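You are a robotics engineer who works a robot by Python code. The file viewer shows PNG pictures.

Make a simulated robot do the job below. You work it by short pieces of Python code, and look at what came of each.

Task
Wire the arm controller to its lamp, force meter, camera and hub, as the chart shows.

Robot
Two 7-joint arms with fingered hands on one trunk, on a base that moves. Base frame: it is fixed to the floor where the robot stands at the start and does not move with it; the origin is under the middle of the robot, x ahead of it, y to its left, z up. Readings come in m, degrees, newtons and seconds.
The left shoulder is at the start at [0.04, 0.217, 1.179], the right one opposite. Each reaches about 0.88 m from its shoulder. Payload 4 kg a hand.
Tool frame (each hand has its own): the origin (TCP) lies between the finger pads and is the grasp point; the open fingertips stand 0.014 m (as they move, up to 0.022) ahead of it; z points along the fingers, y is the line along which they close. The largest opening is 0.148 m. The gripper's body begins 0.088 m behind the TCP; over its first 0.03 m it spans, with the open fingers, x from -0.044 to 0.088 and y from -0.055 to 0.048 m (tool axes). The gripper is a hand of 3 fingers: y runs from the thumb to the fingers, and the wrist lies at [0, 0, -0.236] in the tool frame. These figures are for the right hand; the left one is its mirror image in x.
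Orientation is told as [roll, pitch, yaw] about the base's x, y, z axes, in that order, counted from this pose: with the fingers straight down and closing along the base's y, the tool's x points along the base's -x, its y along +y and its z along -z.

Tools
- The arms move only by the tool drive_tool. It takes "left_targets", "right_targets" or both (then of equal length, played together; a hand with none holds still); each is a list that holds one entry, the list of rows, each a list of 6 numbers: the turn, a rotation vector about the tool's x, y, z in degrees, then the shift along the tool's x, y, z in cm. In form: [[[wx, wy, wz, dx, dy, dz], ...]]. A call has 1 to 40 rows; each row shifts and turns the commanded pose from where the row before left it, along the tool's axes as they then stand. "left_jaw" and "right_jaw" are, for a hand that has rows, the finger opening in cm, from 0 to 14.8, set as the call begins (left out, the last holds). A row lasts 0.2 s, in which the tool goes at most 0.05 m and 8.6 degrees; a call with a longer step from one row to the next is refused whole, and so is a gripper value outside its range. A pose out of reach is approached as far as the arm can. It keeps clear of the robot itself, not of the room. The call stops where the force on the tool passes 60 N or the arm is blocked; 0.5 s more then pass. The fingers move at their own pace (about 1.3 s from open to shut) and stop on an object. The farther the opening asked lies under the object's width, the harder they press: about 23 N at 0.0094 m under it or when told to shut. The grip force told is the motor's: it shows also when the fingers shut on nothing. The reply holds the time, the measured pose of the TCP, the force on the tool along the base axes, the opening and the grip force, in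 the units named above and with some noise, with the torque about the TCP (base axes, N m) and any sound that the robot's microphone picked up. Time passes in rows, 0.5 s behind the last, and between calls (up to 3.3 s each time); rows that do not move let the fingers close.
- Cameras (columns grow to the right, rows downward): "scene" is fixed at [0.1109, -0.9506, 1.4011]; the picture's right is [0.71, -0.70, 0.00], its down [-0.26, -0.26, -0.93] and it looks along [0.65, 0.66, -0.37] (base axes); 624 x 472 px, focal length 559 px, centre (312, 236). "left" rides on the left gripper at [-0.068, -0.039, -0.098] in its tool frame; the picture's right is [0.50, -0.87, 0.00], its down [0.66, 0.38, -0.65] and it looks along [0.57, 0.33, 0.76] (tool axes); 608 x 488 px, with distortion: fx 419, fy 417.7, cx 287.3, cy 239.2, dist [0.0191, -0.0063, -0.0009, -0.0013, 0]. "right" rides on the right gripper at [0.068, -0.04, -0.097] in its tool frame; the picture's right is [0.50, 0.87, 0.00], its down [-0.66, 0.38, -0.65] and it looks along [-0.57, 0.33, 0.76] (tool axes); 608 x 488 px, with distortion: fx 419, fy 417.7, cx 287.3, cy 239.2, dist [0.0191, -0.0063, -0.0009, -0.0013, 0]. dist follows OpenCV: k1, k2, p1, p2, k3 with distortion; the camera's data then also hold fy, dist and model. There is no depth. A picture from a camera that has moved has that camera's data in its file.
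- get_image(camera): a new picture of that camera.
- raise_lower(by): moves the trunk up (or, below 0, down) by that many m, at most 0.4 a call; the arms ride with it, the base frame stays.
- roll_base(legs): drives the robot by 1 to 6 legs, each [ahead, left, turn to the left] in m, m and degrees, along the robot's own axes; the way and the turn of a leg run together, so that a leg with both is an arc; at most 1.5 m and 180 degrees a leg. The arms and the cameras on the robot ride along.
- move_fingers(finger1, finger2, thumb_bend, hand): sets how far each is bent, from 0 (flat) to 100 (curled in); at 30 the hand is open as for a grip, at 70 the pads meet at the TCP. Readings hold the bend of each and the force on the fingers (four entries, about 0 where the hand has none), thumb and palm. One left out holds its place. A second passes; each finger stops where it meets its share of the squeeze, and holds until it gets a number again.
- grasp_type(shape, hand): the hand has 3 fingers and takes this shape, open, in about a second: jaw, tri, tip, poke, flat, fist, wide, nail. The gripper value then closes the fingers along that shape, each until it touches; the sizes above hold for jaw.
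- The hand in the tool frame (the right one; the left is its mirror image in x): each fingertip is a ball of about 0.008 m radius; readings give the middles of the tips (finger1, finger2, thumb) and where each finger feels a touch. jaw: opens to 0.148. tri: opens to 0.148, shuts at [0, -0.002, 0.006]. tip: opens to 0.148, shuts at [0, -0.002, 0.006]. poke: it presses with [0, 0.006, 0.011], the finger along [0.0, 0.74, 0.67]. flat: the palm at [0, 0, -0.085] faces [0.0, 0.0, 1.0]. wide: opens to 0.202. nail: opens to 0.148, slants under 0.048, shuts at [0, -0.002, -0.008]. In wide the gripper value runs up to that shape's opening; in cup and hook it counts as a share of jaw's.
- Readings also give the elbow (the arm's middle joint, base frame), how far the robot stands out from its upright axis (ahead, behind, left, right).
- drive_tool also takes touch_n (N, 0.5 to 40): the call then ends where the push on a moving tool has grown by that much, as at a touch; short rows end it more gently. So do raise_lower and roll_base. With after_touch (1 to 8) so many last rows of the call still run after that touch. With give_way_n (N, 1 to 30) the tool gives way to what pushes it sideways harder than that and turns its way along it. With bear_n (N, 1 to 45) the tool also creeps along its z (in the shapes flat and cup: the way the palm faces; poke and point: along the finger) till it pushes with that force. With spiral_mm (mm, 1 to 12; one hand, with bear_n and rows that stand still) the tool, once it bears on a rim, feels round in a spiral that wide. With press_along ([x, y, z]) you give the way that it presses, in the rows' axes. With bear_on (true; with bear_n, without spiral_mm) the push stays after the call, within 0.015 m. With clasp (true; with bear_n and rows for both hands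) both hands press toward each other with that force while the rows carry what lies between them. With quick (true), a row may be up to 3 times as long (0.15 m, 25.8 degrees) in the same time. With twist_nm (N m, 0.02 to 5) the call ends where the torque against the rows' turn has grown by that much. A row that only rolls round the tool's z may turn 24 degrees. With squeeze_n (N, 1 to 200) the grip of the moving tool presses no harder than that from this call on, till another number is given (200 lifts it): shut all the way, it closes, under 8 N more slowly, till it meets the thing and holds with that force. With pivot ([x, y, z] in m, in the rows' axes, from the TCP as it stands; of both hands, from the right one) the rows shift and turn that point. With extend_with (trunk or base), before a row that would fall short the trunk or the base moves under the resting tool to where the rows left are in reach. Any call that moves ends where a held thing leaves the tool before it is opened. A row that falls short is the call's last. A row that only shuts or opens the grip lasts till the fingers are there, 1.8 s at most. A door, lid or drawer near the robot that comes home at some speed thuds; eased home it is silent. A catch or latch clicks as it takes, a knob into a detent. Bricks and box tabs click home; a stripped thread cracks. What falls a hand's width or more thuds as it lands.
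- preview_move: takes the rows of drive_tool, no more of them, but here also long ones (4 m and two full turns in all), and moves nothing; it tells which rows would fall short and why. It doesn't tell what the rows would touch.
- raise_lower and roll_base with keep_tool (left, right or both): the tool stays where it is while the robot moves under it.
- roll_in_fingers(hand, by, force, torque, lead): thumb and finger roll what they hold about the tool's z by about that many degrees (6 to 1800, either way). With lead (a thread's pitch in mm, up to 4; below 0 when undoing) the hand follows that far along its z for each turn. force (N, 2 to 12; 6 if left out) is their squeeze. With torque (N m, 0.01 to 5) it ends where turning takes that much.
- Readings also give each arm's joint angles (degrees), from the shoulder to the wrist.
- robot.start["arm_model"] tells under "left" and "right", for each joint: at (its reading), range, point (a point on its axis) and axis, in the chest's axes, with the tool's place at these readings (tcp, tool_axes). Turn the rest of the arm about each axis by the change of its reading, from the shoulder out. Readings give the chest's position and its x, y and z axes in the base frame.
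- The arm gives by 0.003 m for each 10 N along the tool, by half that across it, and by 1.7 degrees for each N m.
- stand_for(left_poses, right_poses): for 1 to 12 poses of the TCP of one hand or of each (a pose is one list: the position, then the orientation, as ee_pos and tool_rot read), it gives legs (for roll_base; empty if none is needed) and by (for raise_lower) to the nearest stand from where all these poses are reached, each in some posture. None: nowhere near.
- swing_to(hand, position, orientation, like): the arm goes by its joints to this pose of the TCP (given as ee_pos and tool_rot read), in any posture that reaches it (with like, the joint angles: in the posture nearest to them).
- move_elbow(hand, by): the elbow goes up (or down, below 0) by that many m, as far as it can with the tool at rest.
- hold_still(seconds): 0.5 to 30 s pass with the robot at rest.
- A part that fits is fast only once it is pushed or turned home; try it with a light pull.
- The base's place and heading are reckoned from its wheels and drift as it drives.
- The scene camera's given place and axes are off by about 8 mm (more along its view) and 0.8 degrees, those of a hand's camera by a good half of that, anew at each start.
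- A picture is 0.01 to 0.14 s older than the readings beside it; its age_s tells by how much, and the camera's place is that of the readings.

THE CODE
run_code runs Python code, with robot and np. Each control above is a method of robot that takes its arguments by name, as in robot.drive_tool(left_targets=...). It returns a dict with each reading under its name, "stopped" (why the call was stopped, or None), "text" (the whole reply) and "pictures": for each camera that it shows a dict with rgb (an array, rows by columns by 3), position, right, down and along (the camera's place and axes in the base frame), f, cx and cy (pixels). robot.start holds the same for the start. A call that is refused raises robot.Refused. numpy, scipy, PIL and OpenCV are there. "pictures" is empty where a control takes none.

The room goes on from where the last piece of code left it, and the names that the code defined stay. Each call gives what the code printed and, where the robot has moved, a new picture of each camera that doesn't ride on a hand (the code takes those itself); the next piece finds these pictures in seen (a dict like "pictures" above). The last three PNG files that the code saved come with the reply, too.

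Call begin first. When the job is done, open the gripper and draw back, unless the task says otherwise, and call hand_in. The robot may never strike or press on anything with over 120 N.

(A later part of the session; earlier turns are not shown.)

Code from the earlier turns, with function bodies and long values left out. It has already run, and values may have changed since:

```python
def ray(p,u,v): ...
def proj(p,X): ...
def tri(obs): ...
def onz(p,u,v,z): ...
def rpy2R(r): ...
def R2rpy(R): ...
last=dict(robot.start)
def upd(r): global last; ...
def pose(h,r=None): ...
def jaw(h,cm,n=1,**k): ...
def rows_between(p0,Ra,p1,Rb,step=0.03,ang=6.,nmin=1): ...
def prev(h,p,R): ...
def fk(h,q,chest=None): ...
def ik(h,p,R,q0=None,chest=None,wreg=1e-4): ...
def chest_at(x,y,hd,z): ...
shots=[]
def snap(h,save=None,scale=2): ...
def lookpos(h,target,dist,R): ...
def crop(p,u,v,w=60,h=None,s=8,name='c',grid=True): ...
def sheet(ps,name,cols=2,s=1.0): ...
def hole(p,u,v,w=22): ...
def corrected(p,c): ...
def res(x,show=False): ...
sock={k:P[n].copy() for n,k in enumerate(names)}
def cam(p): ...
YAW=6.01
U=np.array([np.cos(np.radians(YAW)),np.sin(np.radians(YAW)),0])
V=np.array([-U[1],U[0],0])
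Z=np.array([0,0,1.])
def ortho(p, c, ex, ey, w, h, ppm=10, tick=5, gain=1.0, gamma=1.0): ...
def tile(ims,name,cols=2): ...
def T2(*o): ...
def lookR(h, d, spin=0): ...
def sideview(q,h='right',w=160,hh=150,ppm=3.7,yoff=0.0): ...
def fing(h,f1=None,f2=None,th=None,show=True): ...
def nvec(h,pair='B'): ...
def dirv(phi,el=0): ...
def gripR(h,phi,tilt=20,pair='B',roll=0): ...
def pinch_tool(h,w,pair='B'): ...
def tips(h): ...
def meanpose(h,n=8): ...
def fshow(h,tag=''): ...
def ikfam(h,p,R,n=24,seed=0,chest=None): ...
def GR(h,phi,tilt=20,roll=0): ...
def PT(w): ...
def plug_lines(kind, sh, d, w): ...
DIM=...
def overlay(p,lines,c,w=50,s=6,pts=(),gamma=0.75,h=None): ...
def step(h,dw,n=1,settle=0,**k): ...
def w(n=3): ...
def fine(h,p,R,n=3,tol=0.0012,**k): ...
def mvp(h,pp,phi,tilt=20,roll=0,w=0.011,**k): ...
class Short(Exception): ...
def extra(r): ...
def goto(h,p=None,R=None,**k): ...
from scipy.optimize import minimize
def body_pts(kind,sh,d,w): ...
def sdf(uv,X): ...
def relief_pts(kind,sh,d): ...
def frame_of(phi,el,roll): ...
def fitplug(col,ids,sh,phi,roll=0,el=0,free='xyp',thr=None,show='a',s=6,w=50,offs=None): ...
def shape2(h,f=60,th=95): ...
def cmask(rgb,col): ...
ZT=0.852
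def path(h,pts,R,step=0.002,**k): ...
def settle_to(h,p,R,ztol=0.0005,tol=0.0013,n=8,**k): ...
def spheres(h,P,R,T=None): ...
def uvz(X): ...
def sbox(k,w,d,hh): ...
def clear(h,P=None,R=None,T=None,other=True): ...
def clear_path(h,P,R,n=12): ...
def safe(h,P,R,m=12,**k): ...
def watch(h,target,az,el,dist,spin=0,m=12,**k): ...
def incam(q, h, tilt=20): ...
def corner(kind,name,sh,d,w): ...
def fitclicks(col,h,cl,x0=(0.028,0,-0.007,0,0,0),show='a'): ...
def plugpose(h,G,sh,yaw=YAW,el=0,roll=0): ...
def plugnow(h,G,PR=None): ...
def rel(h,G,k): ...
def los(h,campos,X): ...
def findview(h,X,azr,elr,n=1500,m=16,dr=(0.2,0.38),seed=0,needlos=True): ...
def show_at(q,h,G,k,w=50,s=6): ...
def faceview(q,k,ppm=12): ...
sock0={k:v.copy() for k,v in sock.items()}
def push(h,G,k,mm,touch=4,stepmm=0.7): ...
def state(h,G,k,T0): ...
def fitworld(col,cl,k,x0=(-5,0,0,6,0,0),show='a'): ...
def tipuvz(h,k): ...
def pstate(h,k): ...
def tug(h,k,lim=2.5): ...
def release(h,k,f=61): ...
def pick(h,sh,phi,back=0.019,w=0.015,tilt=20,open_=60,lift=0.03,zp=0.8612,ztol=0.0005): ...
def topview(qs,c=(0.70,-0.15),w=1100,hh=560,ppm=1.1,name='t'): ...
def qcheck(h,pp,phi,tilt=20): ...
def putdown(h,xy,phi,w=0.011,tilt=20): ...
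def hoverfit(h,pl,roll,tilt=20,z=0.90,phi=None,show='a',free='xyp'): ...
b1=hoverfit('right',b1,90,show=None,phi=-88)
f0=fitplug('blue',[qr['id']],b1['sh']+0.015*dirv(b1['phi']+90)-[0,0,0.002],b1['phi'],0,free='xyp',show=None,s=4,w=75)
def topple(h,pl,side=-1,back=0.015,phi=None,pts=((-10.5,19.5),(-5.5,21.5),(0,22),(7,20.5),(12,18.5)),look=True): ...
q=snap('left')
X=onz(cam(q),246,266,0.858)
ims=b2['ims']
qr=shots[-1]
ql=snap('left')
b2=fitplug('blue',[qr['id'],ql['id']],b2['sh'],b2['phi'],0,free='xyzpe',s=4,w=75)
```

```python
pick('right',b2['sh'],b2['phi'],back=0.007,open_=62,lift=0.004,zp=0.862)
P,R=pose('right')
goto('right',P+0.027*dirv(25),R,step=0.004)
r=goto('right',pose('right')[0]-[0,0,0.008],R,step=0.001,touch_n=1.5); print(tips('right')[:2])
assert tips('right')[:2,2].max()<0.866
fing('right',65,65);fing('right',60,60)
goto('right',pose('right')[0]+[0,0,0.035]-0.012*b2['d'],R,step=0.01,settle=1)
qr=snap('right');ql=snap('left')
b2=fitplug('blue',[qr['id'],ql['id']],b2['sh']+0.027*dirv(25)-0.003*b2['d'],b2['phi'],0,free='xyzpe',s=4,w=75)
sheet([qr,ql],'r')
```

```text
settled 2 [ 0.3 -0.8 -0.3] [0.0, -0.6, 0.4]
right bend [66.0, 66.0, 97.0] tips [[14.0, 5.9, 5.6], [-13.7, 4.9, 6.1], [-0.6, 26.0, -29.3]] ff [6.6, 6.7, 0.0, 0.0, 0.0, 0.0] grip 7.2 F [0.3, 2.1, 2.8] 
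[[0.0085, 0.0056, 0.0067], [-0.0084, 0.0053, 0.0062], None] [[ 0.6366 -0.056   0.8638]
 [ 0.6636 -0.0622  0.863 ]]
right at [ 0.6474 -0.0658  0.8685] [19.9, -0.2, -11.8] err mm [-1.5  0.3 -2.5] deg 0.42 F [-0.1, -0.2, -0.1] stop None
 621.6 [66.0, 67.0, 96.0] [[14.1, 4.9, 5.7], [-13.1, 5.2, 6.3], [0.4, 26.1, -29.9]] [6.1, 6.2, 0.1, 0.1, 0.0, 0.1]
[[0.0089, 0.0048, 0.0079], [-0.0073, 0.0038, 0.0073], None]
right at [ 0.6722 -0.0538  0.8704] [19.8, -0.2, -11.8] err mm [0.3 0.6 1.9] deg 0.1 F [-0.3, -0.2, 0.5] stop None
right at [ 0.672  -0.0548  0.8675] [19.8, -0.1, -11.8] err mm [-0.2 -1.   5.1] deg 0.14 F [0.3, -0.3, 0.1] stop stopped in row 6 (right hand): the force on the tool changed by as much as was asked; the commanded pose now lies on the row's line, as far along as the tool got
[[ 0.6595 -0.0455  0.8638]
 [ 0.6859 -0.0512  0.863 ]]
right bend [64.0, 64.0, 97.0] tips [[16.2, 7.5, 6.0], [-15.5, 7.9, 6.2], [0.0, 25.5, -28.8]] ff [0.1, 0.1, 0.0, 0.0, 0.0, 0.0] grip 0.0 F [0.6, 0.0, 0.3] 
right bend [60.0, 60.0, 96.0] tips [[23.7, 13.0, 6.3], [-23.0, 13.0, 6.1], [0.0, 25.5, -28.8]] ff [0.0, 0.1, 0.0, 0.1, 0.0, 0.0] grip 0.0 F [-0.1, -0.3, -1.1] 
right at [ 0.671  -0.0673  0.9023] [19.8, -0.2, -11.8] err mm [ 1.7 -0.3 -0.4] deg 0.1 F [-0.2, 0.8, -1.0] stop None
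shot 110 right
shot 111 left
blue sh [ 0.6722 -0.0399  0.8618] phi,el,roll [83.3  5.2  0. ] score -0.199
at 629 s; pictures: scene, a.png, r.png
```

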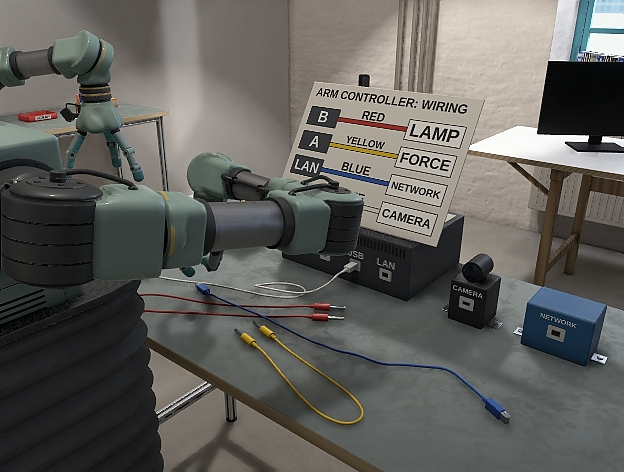

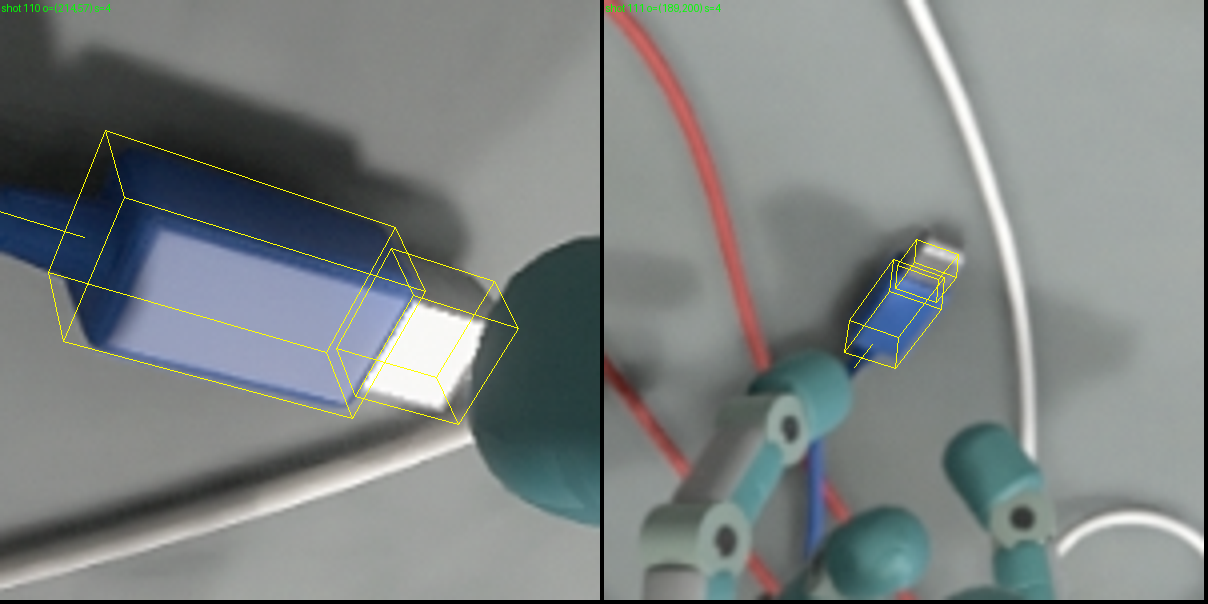

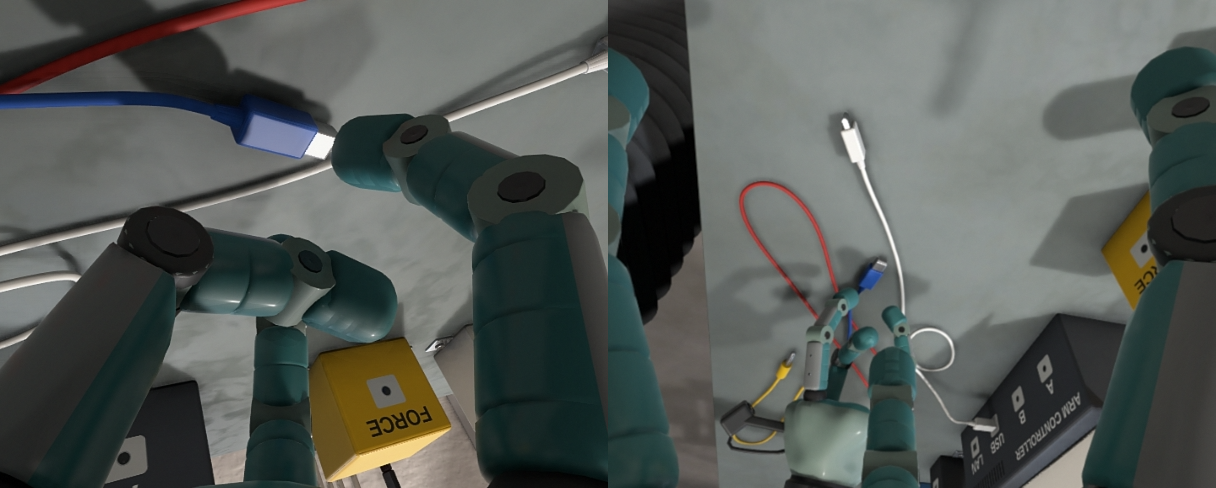

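```python
DIM['blue'].update(L=0.029,W=0.0148,T=0.0108)
b2=fitplug('blue',[qr['id']],[0.6735,-0.038,0.8575],81,0,free='xyp',s=4,w=75,show=None)
pick('right',b2['sh'],b2['phi'],back=0.020,open_=61)
mvp('right',[0.72,-0.16,0.97],80,step=0.012)
def present(h,c,phis,az,dist=0.27):
    o='left' if h=='right' else 'right'
    mvp(h,c,phis[0],step=0.012)
    watch(o,np.array(c)+0.012*dirv(phis[1]),az,-25,dist)
    qs=[]
    for phi in phis:
        R=GR(h,phi); safe(h,np.array(c)-R@PT(0.011),R,step=0.012,settle=1,quiet=True); q=snap(o); q['other']=pose(h); qs.append(q)
    qs.append(snap(h)); return qs
def fithand(col,h,qs,x0=(27,0,-8,0,0,0),show='a',free=6,tilt=20):
    kind=col if col in DIM else 'ban'; cs=[incam(q,h,tilt) for q in qs]; data=[]; x0=np.array(x0,float)
    for c_ in cs:
        cc=x0[:3]/1000-[0.016,0,0];u,v=proj(c_,cc);ww=int(419*0.034/np.linalg.norm(cc-c_['position']))
        u0,u1,v0,v1=max(0,int(u-ww)),min(608,int(u+ww)),max(0,int(v-ww)),min(488,int(v+ww))
        rgb=c_['rgb'][v0:v1,u0:u1];m,val=cmask(rgb,col)
        a=rgb.astype(float);fg=1/(1+np.exp(-((a[...,1]-a[...,0])/(a.sum(2)+15)-0.028)*250))
        val=np.minimum(val,np.maximum(m,1-fg))
        vv,uu=np.mgrid[v0:v1,u0:u1];data.append((c_,np.c_[uu.ravel(),vv.ravel()].astype(float),((m-0.5)*val).ravel(),ww))
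    def cost(x,soft):
        d,wv=frame_of(*x[3:6]);p=x[:3]/1000;c=0;B=body_pts(kind,p,d,wv);Rl=relief_pts(kind,p,d)
        for n,(q,X,m,ww) in enumerate(data):
            o=x[6+2*n:8+2*n];sd=np.minimum(sdf(proj(q,B)+o,X),sdf(proj(q,Rl)+o,X))
            c-=(m/(1+np.exp(np.clip(sd/soft,-30,30)))).sum()/ww**2
        return c*1000+0.4*(x[6:]**2).sum()+(x[5]/6)**2*0.2
    x=np.r_[x0,np.zeros(2*len(cs))]
    for soft in (1.5,0.5): x=minimize(cost,x,args=(soft,),method='BFGS',options=dict(eps=0.03,maxiter=60)).x
    d,w=frame_of(*x[3:6]);print('in hand',x[:6].round(1),'offs',x[6:].round(1))
    tile([overlay(c,plug_lines(kind,x[:3]/1000,d,w),x[:3]/1000-0.006*d,w=(100 if q['hand']==h else 50),s=(3 if q['hand']==h else 6)) for c,q in zip(cs,qs)],show)
    return dict(sh=x[:3]/1000,d=d,w=w,kind=kind,col=col,x=x[:6],tilt=tilt)
qs=present('right',[0.76,-0.25,0.96],(82,45,6),-100,0.28)
fshow('right')
G=fithand('blue','right',qs)
```

```text
blue sh [ 0.6739 -0.0385  0.8575] phi,el,roll [82.3  0.   0. ] score -0.207
settled 2 [ 0.4 -0.1 -0.2] [0.4, 0.0, 0.3]
right bend [67.0, 66.0, 97.0] tips [[12.5, 4.9, 6.2], [-14.7, 4.6, 6.2], [0.1, 25.7, -28.6]] ff [8.3, 7.0, 0.0, 0.0, 0.0, 0.0] grip 7.7 F [-0.5, 0.2, 3.5] 
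[[0.0085, 0.0045, 0.0074], [-0.0091, 0.0047, 0.0056], None] [[ 0.6586 -0.0587  0.8595]
 [ 0.6855 -0.0626  0.8593]]
right at [ 0.6697 -0.0686  0.8937] [20.1, -0.2, -8.1] err mm [-0.4 -1.6  0.1] deg 0.46 F [0.2, -0.3, -1.2] stop None
 636.5 [67.0, 66.0, 97.0] [[12.5, 4.9, 6.2], [-14.7, 4.6, 6.2], [0.1, 25.7, -28.6]] [6.4, 6.4, 0.0, 0.1, 0.0, 0.1]
[[0.0078, 0.0048, 0.007], [-0.0083, 0.0051, 0.0054], None]
right at [ 0.7204 -0.1688  0.9735] [20.0, -0.1, -9.5] err mm [2.  0.4 0.5] deg 0.51 F [-0.1, -0.4, -0.3] stop None
right at [ 0.7586 -0.2592  0.9634] [19.6, 0.3, -8.4] err mm [-0.1  0.1  0.4] deg 0.64 F [0.2, 0.0, -0.2] stop None
left at [ 0.7945 -0.1013  1.0214] [12.7, 20.4, 112.6] err mm [ 0.5  1.4 -1. ] deg 0.33 F [0.1, 0.5, 1.1] stop None
shot 112 left
shot 113 left
shot 114 left
shot 115 right
 651.3 [67.0, 66.0, 97.0] [[12.5, 4.9, 6.2], [-14.7, 4.6, 6.2], [0.1, 25.7, -28.6]] [6.5, 6.4, 0.0, 0.0, 0.1, 0.1]
in hand [23.9  1.6 -5.   3.6  4.3 -7.2] offs [-0.4  1.4 -0.4 -1.3  0.9 -0.1 -0.4  0.1]
at 651 s; pictures: scene, a.png
```

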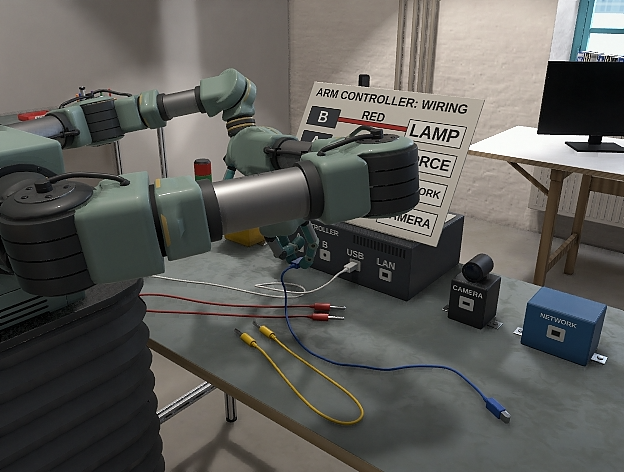

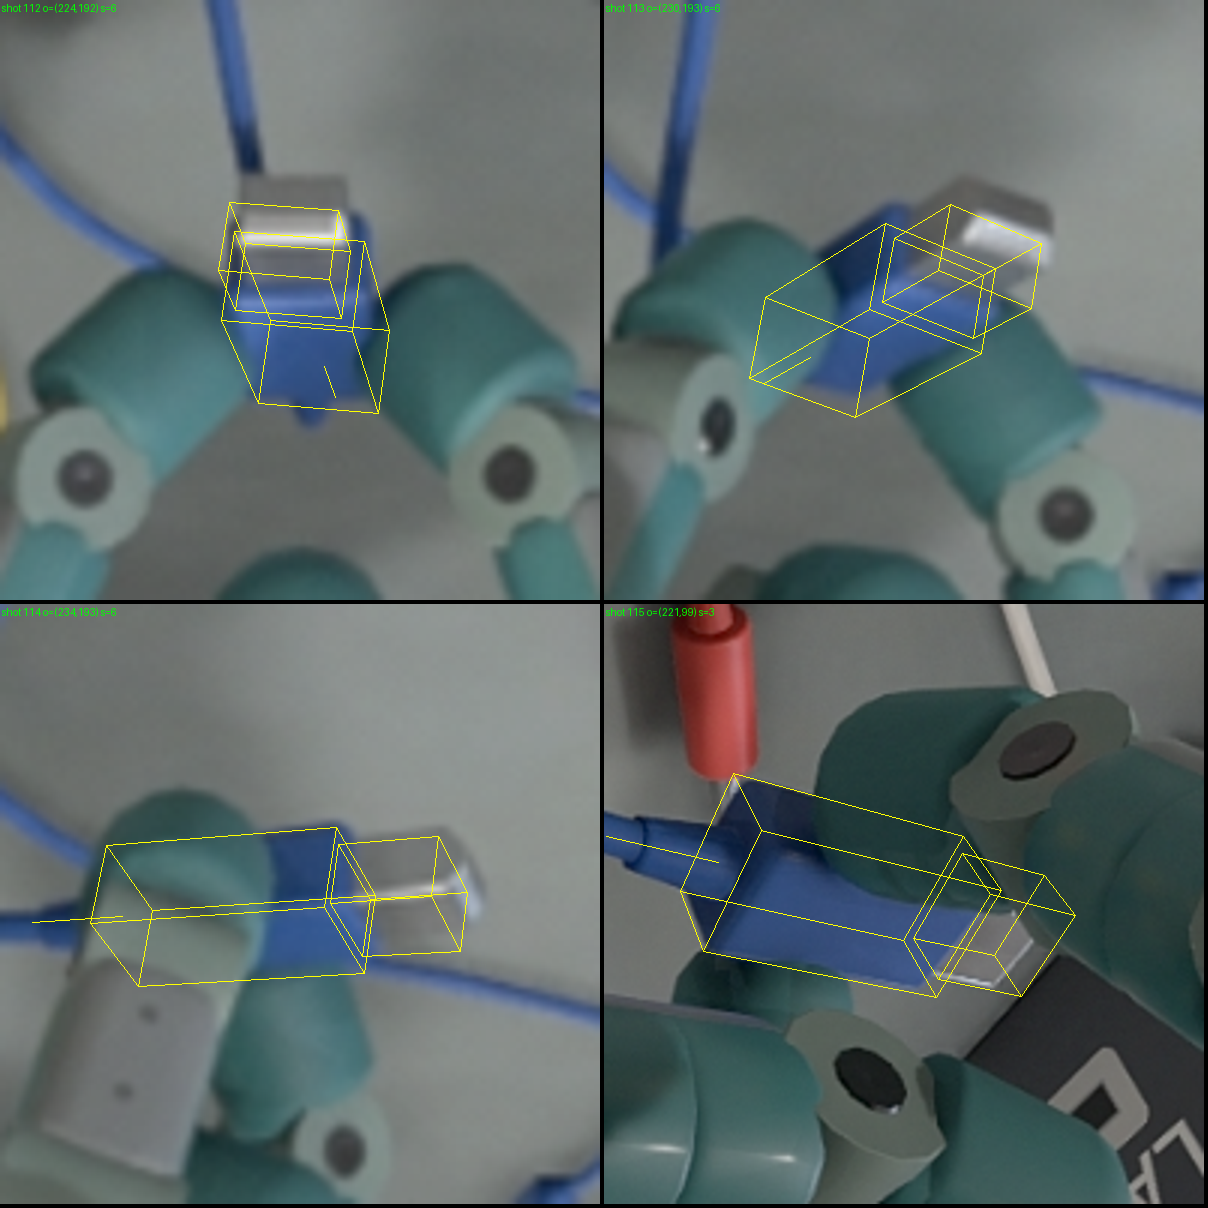

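```python
G=fitclicks('blue','right',[(112,(224,192),6,dict(frb=(369,210),frt=(373,303),flt=(236,303),rrt=(368,400))),
(113,(230,193),6,dict(flb=(289,203),flt=(287,283),frt=(396,322),rrt=(246,393))),
(114,(234,193),6,dict(flb=(348,218),flt=(345,299),frt=(381,358))),
(115,(221,99),3,dict(rlb=(148,174),rlt=(171,244),rrt=(104,346),rrb=(82,291),frt=(318,384)))],show='b')
T0=np.array(last['right_fingertips'])[:2]
sock['LAN']=sock0['LAN']+0.002*U-0.0007*V-0.0005*Z
def approach(h,G,k,gap=0.005):
    n=DIM[G['kind']]['n']
    P_,R_=plugpose(h,G,sock[k]-U*(n+0.05)+Z*0.035); safe(h,P_,R_,step=0.012)
    P_,R_=plugpose(h,G,sock[k]-U*(n+0.02)); safe(h,P_,R_,step=0.008,m=8)
    P_,R_=plugpose(h,G,sock[k]-U*(n+gap)); settle_to(h,P_,R_,ztol=0.0008,tol=0.001)
    print('rel',rel(h,G,k),last[h+'_joint angles'])
approach('right',G,'LAN')
P_v,R_v=findview('left',sock['LAN']-U*0.008,(-88,-66),(-38,-8),n=3000)
safe('left',P_v,R_v,settle=1)
ql=snap('left');qr=snap('right')
def checkview(h,G,k,qs):
    tile([show_at(q,h,G,k,*((100,3) if q['hand']==h else (50,6))) for q in qs]+[faceview(q,k) for q in qs],'a')
    for q in qs:
        d=sock[k]-cam(q)['position'];print(q['hand'],'slope right,up per depth',np.round([-(d@V)/(d@U),d[2]/(d@U)],2))
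checkview('right',G,'LAN',[ql,qr])
```

```text
in hand [25.3 -0.4 -7.4 -0.5  0.3 -0.9] +- [0.5 0.5 0.5 0.6 0.7 1. ] offs [-1.3 -0.  -1.6 -1.7 -0.4  0.4 -0.   0.9] rms 0.88
right at [ 0.8476 -0.3334  0.9365] [19.4, 1.3, -83.5] err mm [ 1.1  0.2 -1.5] deg 0.5 F [-0.7, -0.9, -0.3] stop None
right at [ 0.8768 -0.3311  0.9043] [19.7, 0.9, -83.5] err mm [ 0.4 -0.7  1.3] deg 0.05 F [-0.7, -0.4, 0.7] stop None
settled 2 [ 0.7  0.2 -0.1] [-1.8, -0.4, -0.1]
rel [-4.3  0.1 -0. ] [84.7, 37.8, -90.2, 84.4, 96.5, -85.6, 74.3]
view 0.291 -72 -27 {'chart': 21, 'hand': 21, 'ctl': 35} [ 79.  11. -68.  71. 115. -81. -98.]
left at [ 0.8312 -0.2022  1.0006] [-1.8, 40.8, 100.5] err mm [-0.6 -1.7  1. ] deg 0.06 F [0.6, -0.9, -0.9] stop None
shot 116 left
shot 117 right
left slope right,up per depth [ 4.32 -2.31]
right slope right,up per depth [ 0.56 -0.84]
at 659 s; pictures: scene, b.png, a.png
```

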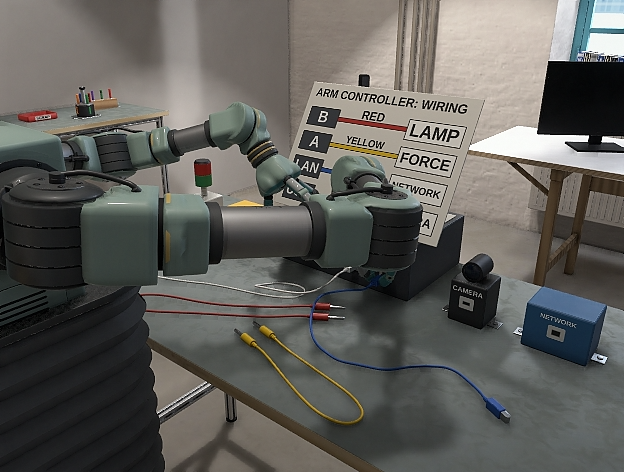

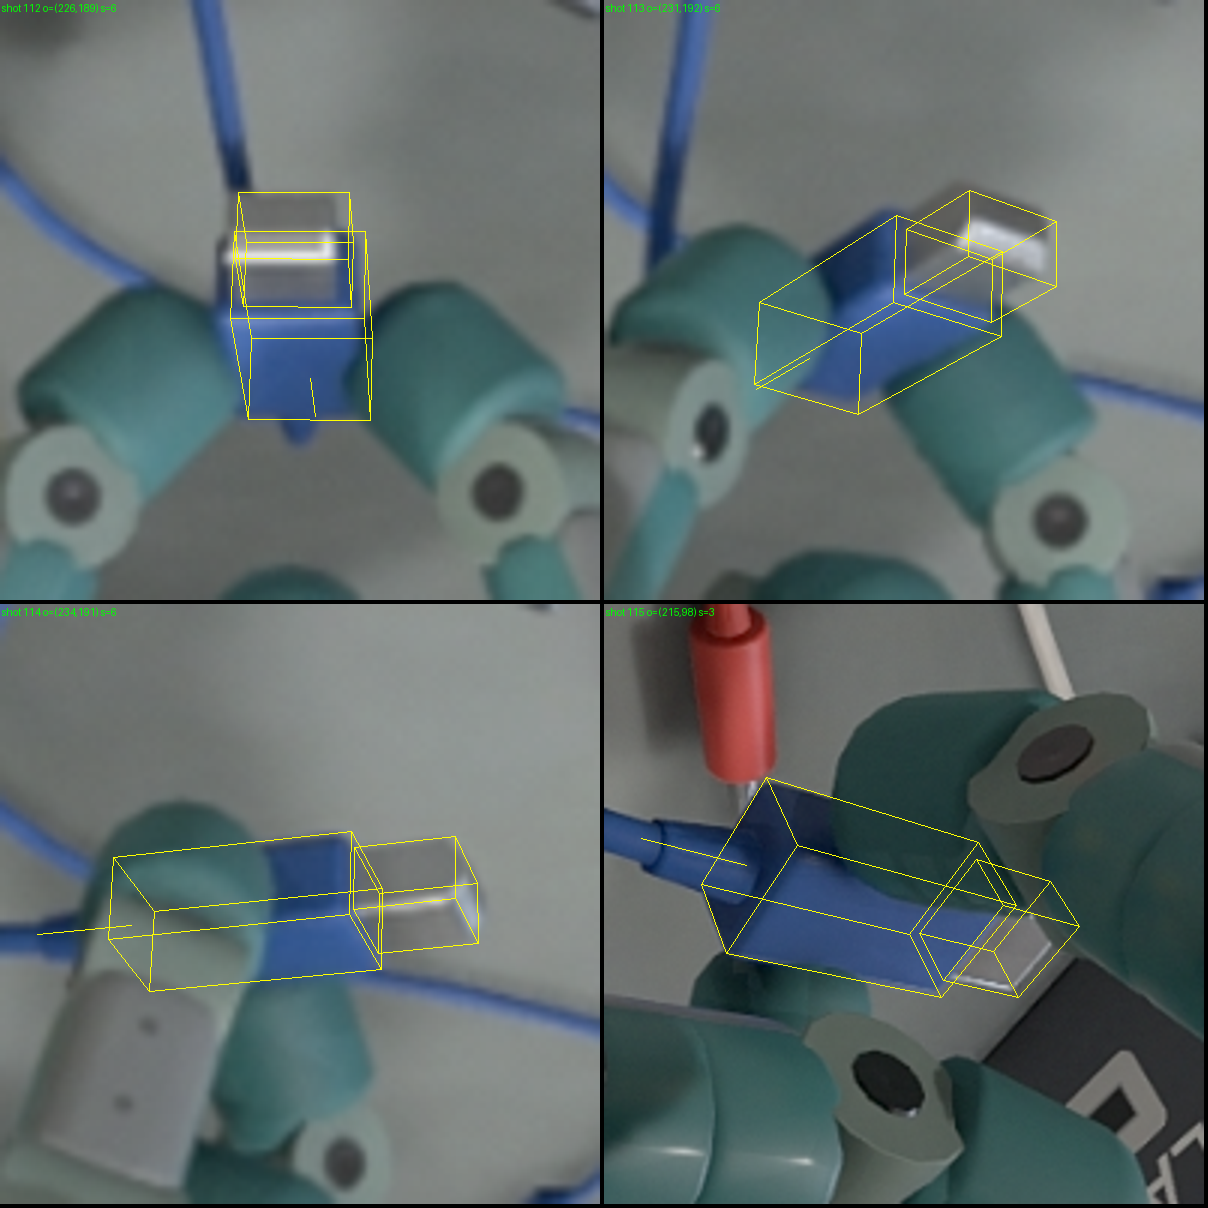

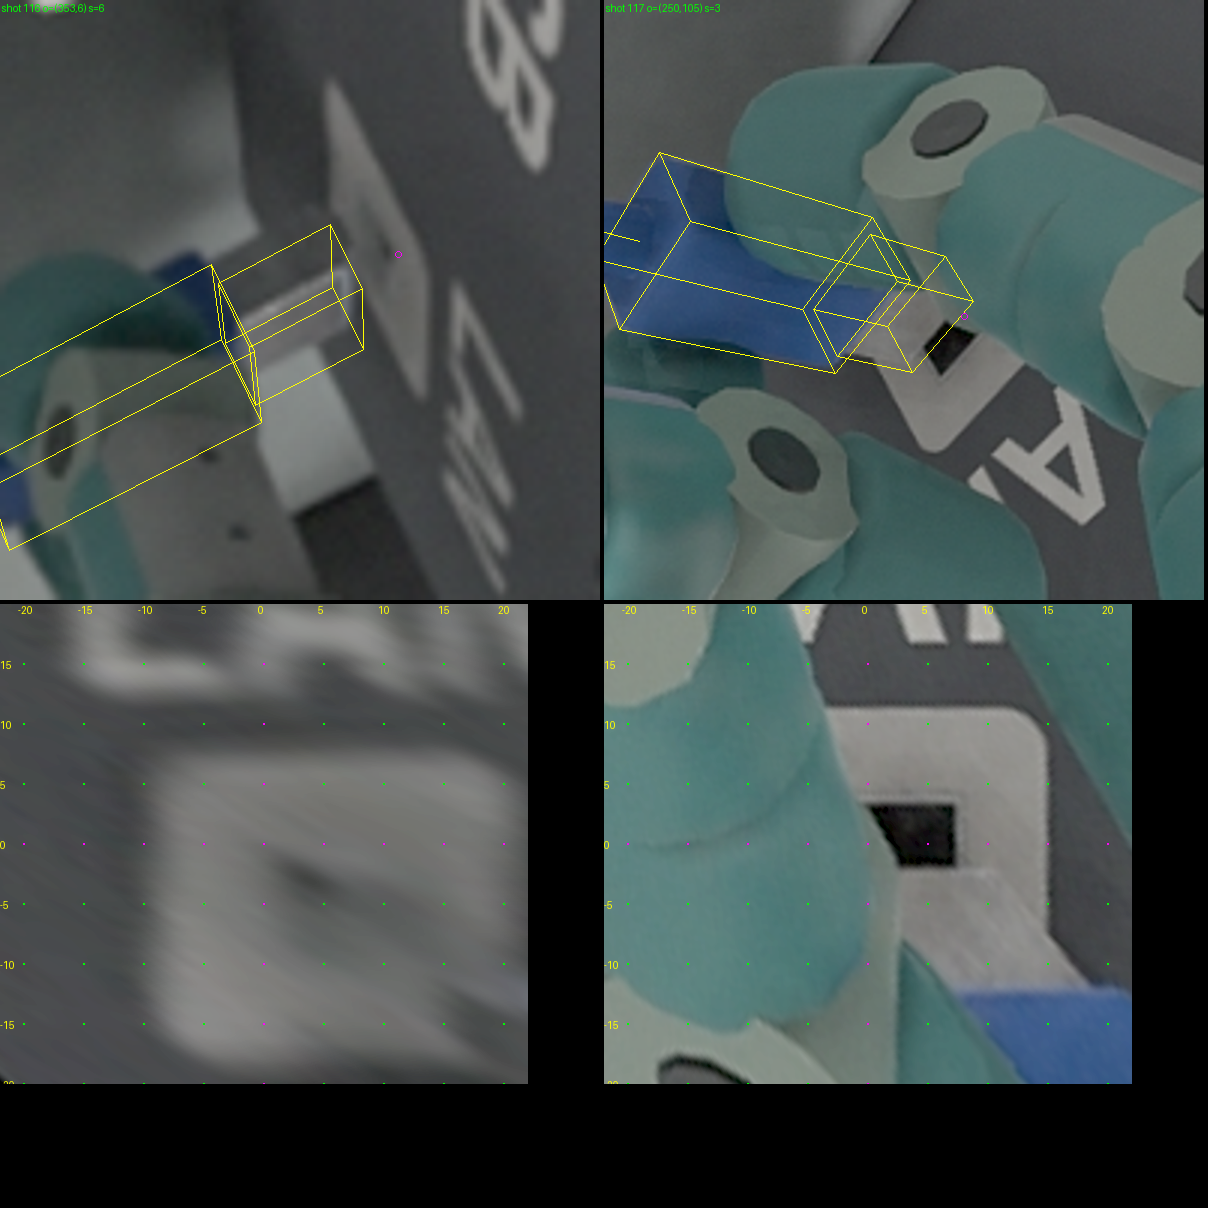

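```python
def start_in(h,G,k,T0,first=9,maxd=9,flim=5.6,n=8):
    push(h,G,k,first,touch=3)
    for i in range(n):
        t,F=state(h,G,k,T0)
        if F[0]<-flim or t[0]>maxd: break
        r=step(h,U*0.0018-V*np.clip(t[1]*0.3-F[1]*0.3,-1,1)/1000-Z*np.clip(t[2]*0.3-F[2]*0.3,-1,1)/1000,n=3,touch_n=5)
        if extra(r): print(extra(r))
step('right',-V*0.0006-Z*0.0004)
start_in('right',G,'LAN',T0,maxd=11)
ql=snap('left');qr=snap('right')
def closeups(h,k,qs,L=(),du=0.012): tile([overlay(q,L,sock[k]-U*du,*((100,3) if q['hand']==h else (50,6)),gamma=0.55) for q in qs],'a')
closeups('right','LAN',[ql,qr])
```

```text
push [2.9 0.3 0.4] F uvz [-1.8  0.4  0. ] ["stopped in row 13 (right hand): the force on the tool changed by as much as was asked; the commanded pose now lies on the row's line, as far along as the tool got"]
 663.0 [67.0, 67.0, 97.0] [[12.8, 3.3, 5.9], [-14.8, 3.9, 5.7], [0.1, 25.7, -28.6]] [6.7, 6.9, 0.0, 0.1, 0.0, 0.0]
[[0.0078, 0.0034, 0.0059], [-0.0081, 0.0042, 0.0054], None]
tip [1.7 0.4 0.4] defl [-1.2  0.1 -0. ] F [-1.4  0.   0.4] ff [6.8, 6.9, 0.0] []
tip [1.4 1.3 2.2] defl [-1.6  0.6  0.1] F [-3.4 -0.4  0.4] ff [6.7, 6.9, 0.0] []
tip [ 2.9  1.2 -1. ] defl [-2.2  1.1 -0.1] F [-4.1 -0.7  0.9] ff [6.9, 7.0, 0.0] []
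tip [ 4.6 -1.4  0.2] defl [-2.2  1.1 -0.1] F [-3.5  0.1  0.6] ff [7.1, 6.8, 0.1] []
tip [ 5.4 -1.6  0.7] defl [-2.8  0.5 -0.2] F [-4.9  0.1  0.8] ff [7.2, 6.7, 0.1] []
tip [ 6.6 -1.  -1. ] defl [-3.8  0.6 -0.6] F [-6.2 -0.3  1.3] ff [7.3, 7.2, 0.1] []
shot 118 left
shot 119 right
at 671 s; pictures: scene, a.png
```

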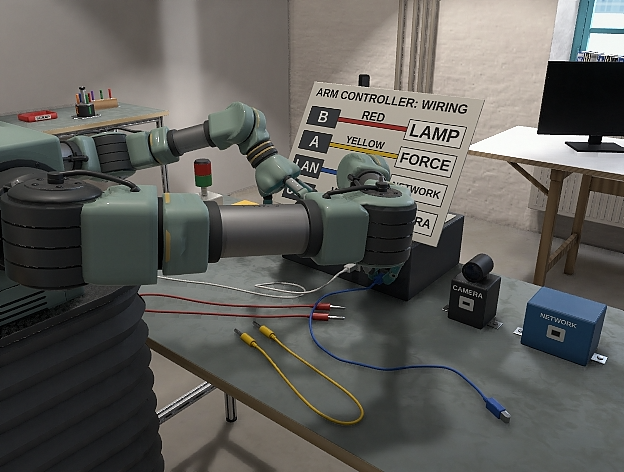

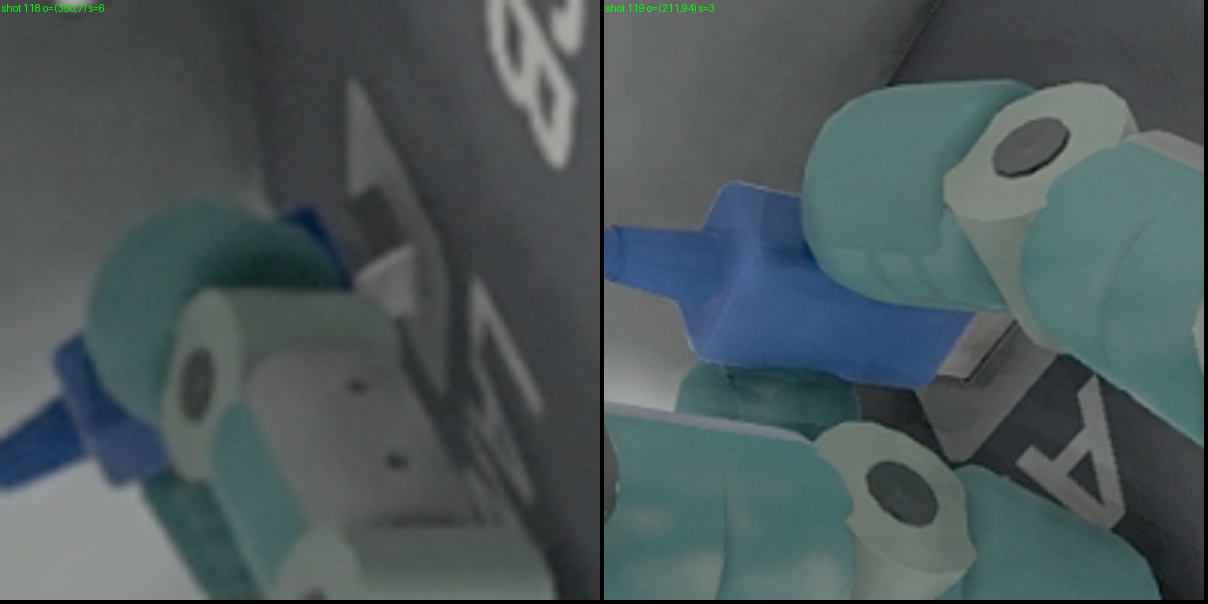

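```python
def unload(h,k):
    for i in range(6):
        step(h,-U*0.002,n=2); F=pstate(h,k)
        if F[0]>-1.6: break
def regrip(h,k,gap,kind,z=0.0005,f=68):
    # gap: shoulder to face, m
    fing(h,64,64,show=False); fing(h,62,62)
    R=GR(h,YAW,20); P_=sock[k]-(gap+DIM[kind]['L']+0.0105)*U+z*Z-R@np.array([0,0.005,0.006])
    goto(h,P_,R,step=0.004,quiet=True); settle_to(h,P_,R,ztol=0.0007,tol=0.0011)
def shove(h,k,flim=15,n=14,after=2,z0=0.0,v0=0.0):
    snapped=None
    for i in range(n):
        t=tipuvz(h,k)
        r=step(h,U*0.002-V*np.clip((t[1]-v0)*0.4,-1,1)/1000-Z*np.clip((t[2]-z0)*0.4,-1,1)/1000,n=3,touch_n=8)
        if extra(r): print(extra(r))
        if 'heard' in r['text'] and snapped is None: snapped=i
        F=pstate(h,k)
        if 'heard' in last['text'] and snapped is None: snapped=i
        if F[0]<-flim or (snapped is not None and i>=snapped+after) or abs(F[2])>5: break
    return snapped
unload('right','LAN')
regrip('right','LAN',0.0065,'blue')
ql=snap('left');qr=snap('right')
closeups('right','LAN',[ql,qr],plug_lines('blue',sock['LAN']-0.0065*U,U,V),du=0.022)
```

```text
tips uvz [-24.4  -1.9   2.6] F [-4.4 -0.3  0.7] ff [7.3, 7.1, 0.1] bend [68.0, 67.0, 99.0] [[13.4, 0.0, 5.0], [-14.4, 1.9, 5.9]] thumb None []
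tips uvz [-24.5  -1.3   4.7] F [-1.8  0.3  1. ] ff [7.4, 7.4, 0.0] bend [68.0, 67.0, 98.0] [[12.9, 1.0, 5.7], [-13.6, 2.6, 6.2]] thumb None []
tips uvz [-24.9  -1.7   5.4] F [-0.3  0.1 -0.4] ff [6.9, 7.1, 0.0] bend [67.0, 67.0, 95.0] [[12.9, 2.8, 6.0], [-14.3, 4.3, 5.8]] thumb None []
right bend [62.0, 62.0, 97.0] tips [[19.1, 10.7, 6.1], [-19.9, 11.8, 6.2], [0.2, 26.1, -28.7]] ff [0.0, 0.1, 0.0, 0.0, 0.0, 0.0] grip 0.0 F [0.5, -0.4, -0.2] 
settled 2 [ 0.2 -0.5  0.1] [0.2, 0.3, -0.3]
shot 120 left
shot 121 right
at 679 s; pictures: scene, a.png
```

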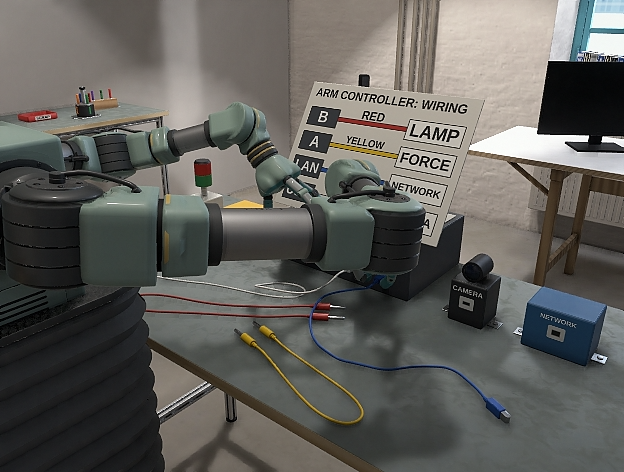

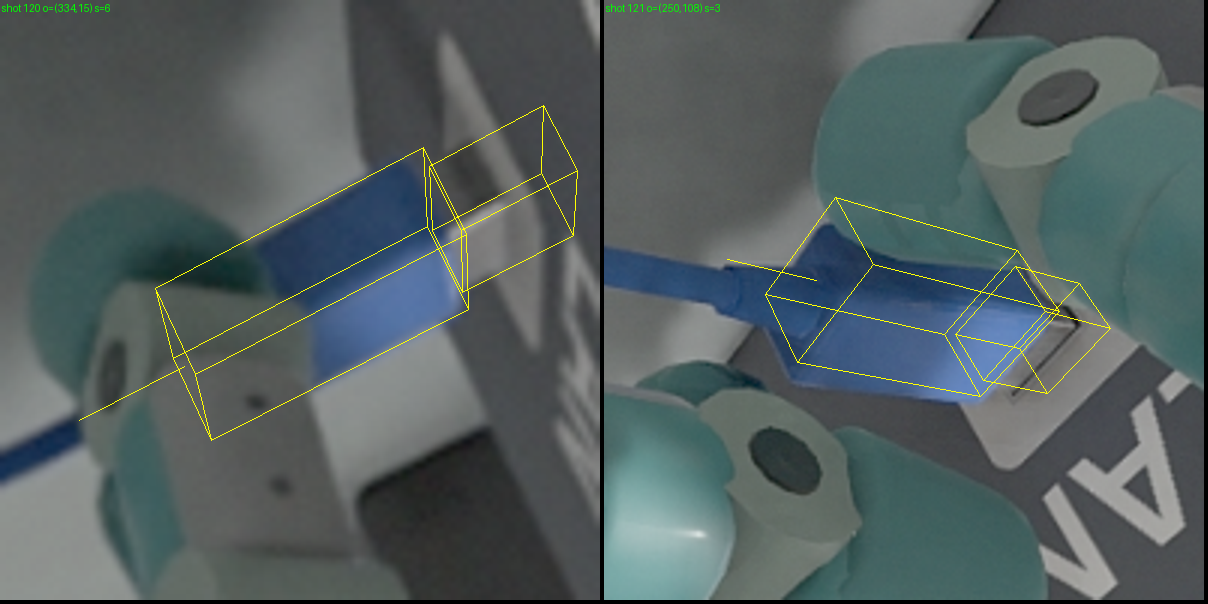

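```python
step('right',Z*0.0018-V*0.0005-U*0.0005); fing('right',69,69); pstate('right','LAN')
print(shove('right','LAN',flim=17))
ql=snap('left');qr=snap('right')
closeups('right','LAN',[ql,qr],du=0.02)
```

```text
right bend [68.0, 68.0, 98.0] tips [[9.5, 4.8, 6.5], [-9.1, 3.8, 7.1], [-0.1, 25.6, -29.8]] ff [2.2, 2.4, 0.0, 0.0, 0.1, 0.1] grip 2.5 F [0.8, -0.1, 0.5] 
tips uvz [-46.3  -0.3   1.3] F [1.7 0.3 0.1] ff [2.9, 2.9, 0.0] bend [69.0, 69.0, 99.0] [[9.0, 3.9, 7.4], [-9.6, 4.0, 5.5]] thumb None []
tips uvz [-46.    0.2   1.4] F [-0.9  0.2  0.3] ff [3.2, 3.1, 0.1] bend [69.0, 69.0, 97.0] [[9.4, 3.1, 6.1], [-9.0, 3.1, 6.6]] thumb None []
tips uvz [-44.5  -0.9  -0.4] F [-2.6  0.1  0.2] ff [3.7, 3.4, 0.0] bend [70.0, 70.0, 100.0] [[8.7, 2.3, 5.9], [-9.1, 2.3, 6.2]] thumb None []
tips uvz [-44.2  -1.9  -0. ] F [-4.  -0.3  0. ] ff [4.0, 3.7, 0.1] bend [70.0, 70.0, 98.0] [[8.6, 1.9, 5.0], [-9.2, 0.6, 5.4]] thumb None []
['heard: snap', "stopped in row 3 (right hand): the force on the tool changed by as much as was asked; the commanded pose now lies on the row's line, as far along as the tool got"]
tips uvz [-38.3   0.3   0.4] F [-8.   0.5  0.4] ff [5.4, 4.7, 0.0] bend [66.0, 67.0, 97.0] [[9.6, 10.5, 7.4], [-9.2, 10.3, 7.4]] thumb None []
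tips uvz [-38.3   0.6  -0.1] F [-11.3   0.5   0.4] ff [6.5, 6.4, 0.0] bend [66.0, 67.0, 97.0] [[10.3, 9.8, 7.3], [-7.9, 10.0, 6.9]] thumb None []
tips uvz [-38.1   1.5  -0.5] F [-13.7   0.6   1.1] ff [7.6, 7.0, 0.1] bend [67.0, 68.0, 97.0] [[11.3, 8.8, 7.0], [-7.6, 9.0, 6.9]] thumb None []
3
shot 122 left
shot 123 right
at 691 s; pictures: scene, a.png
```

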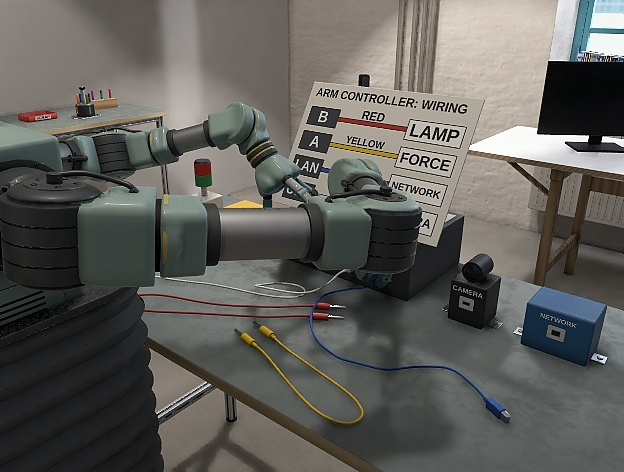

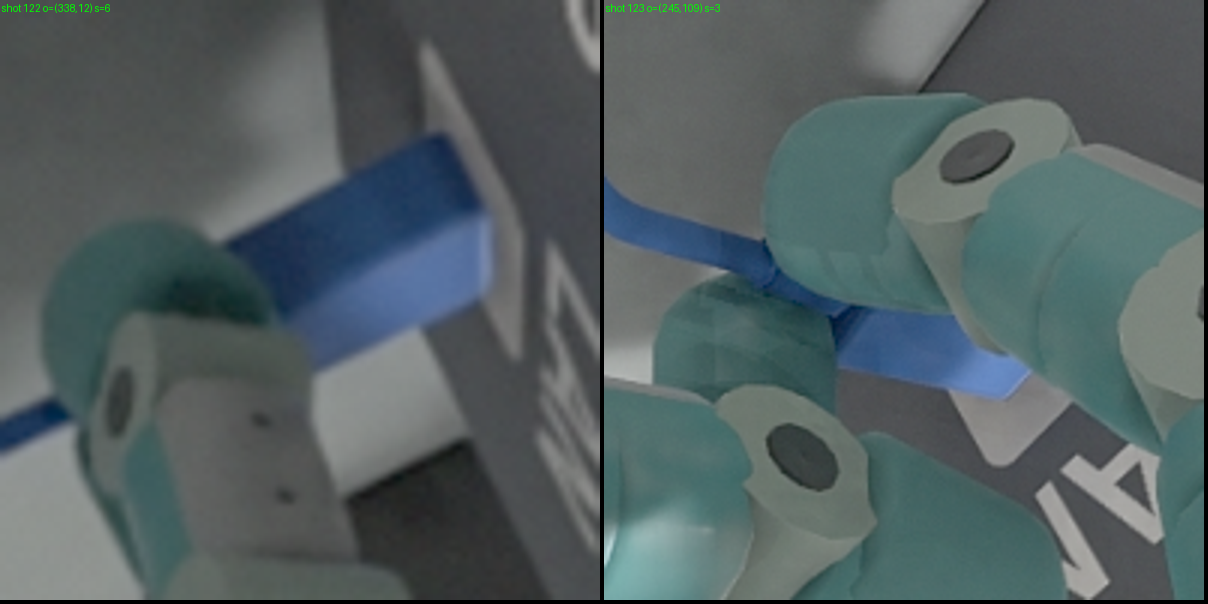

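```python
def letgo(h,k):
    step(h,-U*0.006,n=4); pstate(h,k)
    fing(h,64,64,show=False); step(h,-U*0.004,n=2); fing(h,61,61)
    P,R=pose(h); goto(h,P-U*0.006+Z*0.024,R,step=0.006,quiet=True); goto(h,P-U*0.04+Z*0.06,R,step=0.015)
letgo('right','LAN')
ql=snap('left'); ims=[overlay(ql,[],sock['LAN']-U*0.015,gamma=0.55)]
safe('left',[0.70,0.05,1.08],[0,10,120])
safe('right',[0.76,-0.52,1.0],GR('right',-40,10))
b1=fitplug('blue',[106],onz(cam(106),335,95,0.859),-112,90,free='xyp',show=None,s=4,w=75)
b1=hoverfit('right',b1,90,tilt=0,phi=-100,show=None); print(last['right_joint angles'])
tile(ims+b1['ims'],'a')
```

```text
tips uvz [-36.9   1.    0.3] F [-7.1  0.7 -0.1] ff [4.8, 4.0, 0.1] bend [65.0, 67.0, 95.0] [[11.1, 12.0, 7.8], [-8.0, 12.4, 7.0]] thumb None []
right bend [61.0, 61.0, 97.0] tips [[20.9, 11.6, 7.2], [-20.4, 13.5, 5.9], [0.0, 26.2, -29.8]] ff [0.0, 0.0, 0.0, 0.0, 0.0, 0.0] grip 0.1 F [-0.5, 0.7, 0.3] 
right at [ 0.8408 -0.3383  0.9623] [20.1, 0.5, -83.8] err mm [-0.6 -2.3  1.8] deg 0.0 F [0.2, 0.4, -0.6] stop None
shot 124 left
left at [0.6994 0.0492 1.08  ] [0.1, 10.0, 120.0] err mm [-0.6 -0.8  0. ] deg 0.1 F [0.8, -0.7, -0.7] stop None
right at [ 0.7578 -0.5196  1.001 ] [10.1, 0.0, -130.1] err mm [-2.2  0.4  1. ] deg 0.14 F [-1.1, -0.2, -0.9] stop None
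blue sh [ 0.7565 -0.6809  0.859 ] phi,el,roll [-110.2    0.    90. ] score -0.245
shot 125 right
blue sh [ 0.7562 -0.6798  0.8595] phi,el,roll [-111.    0.   90.] score -0.271
[93.7, 68.8, -103.3, 75.1, 123.4, -96.9, 141.6]
at 707 s; pictures: scene, a.png
```

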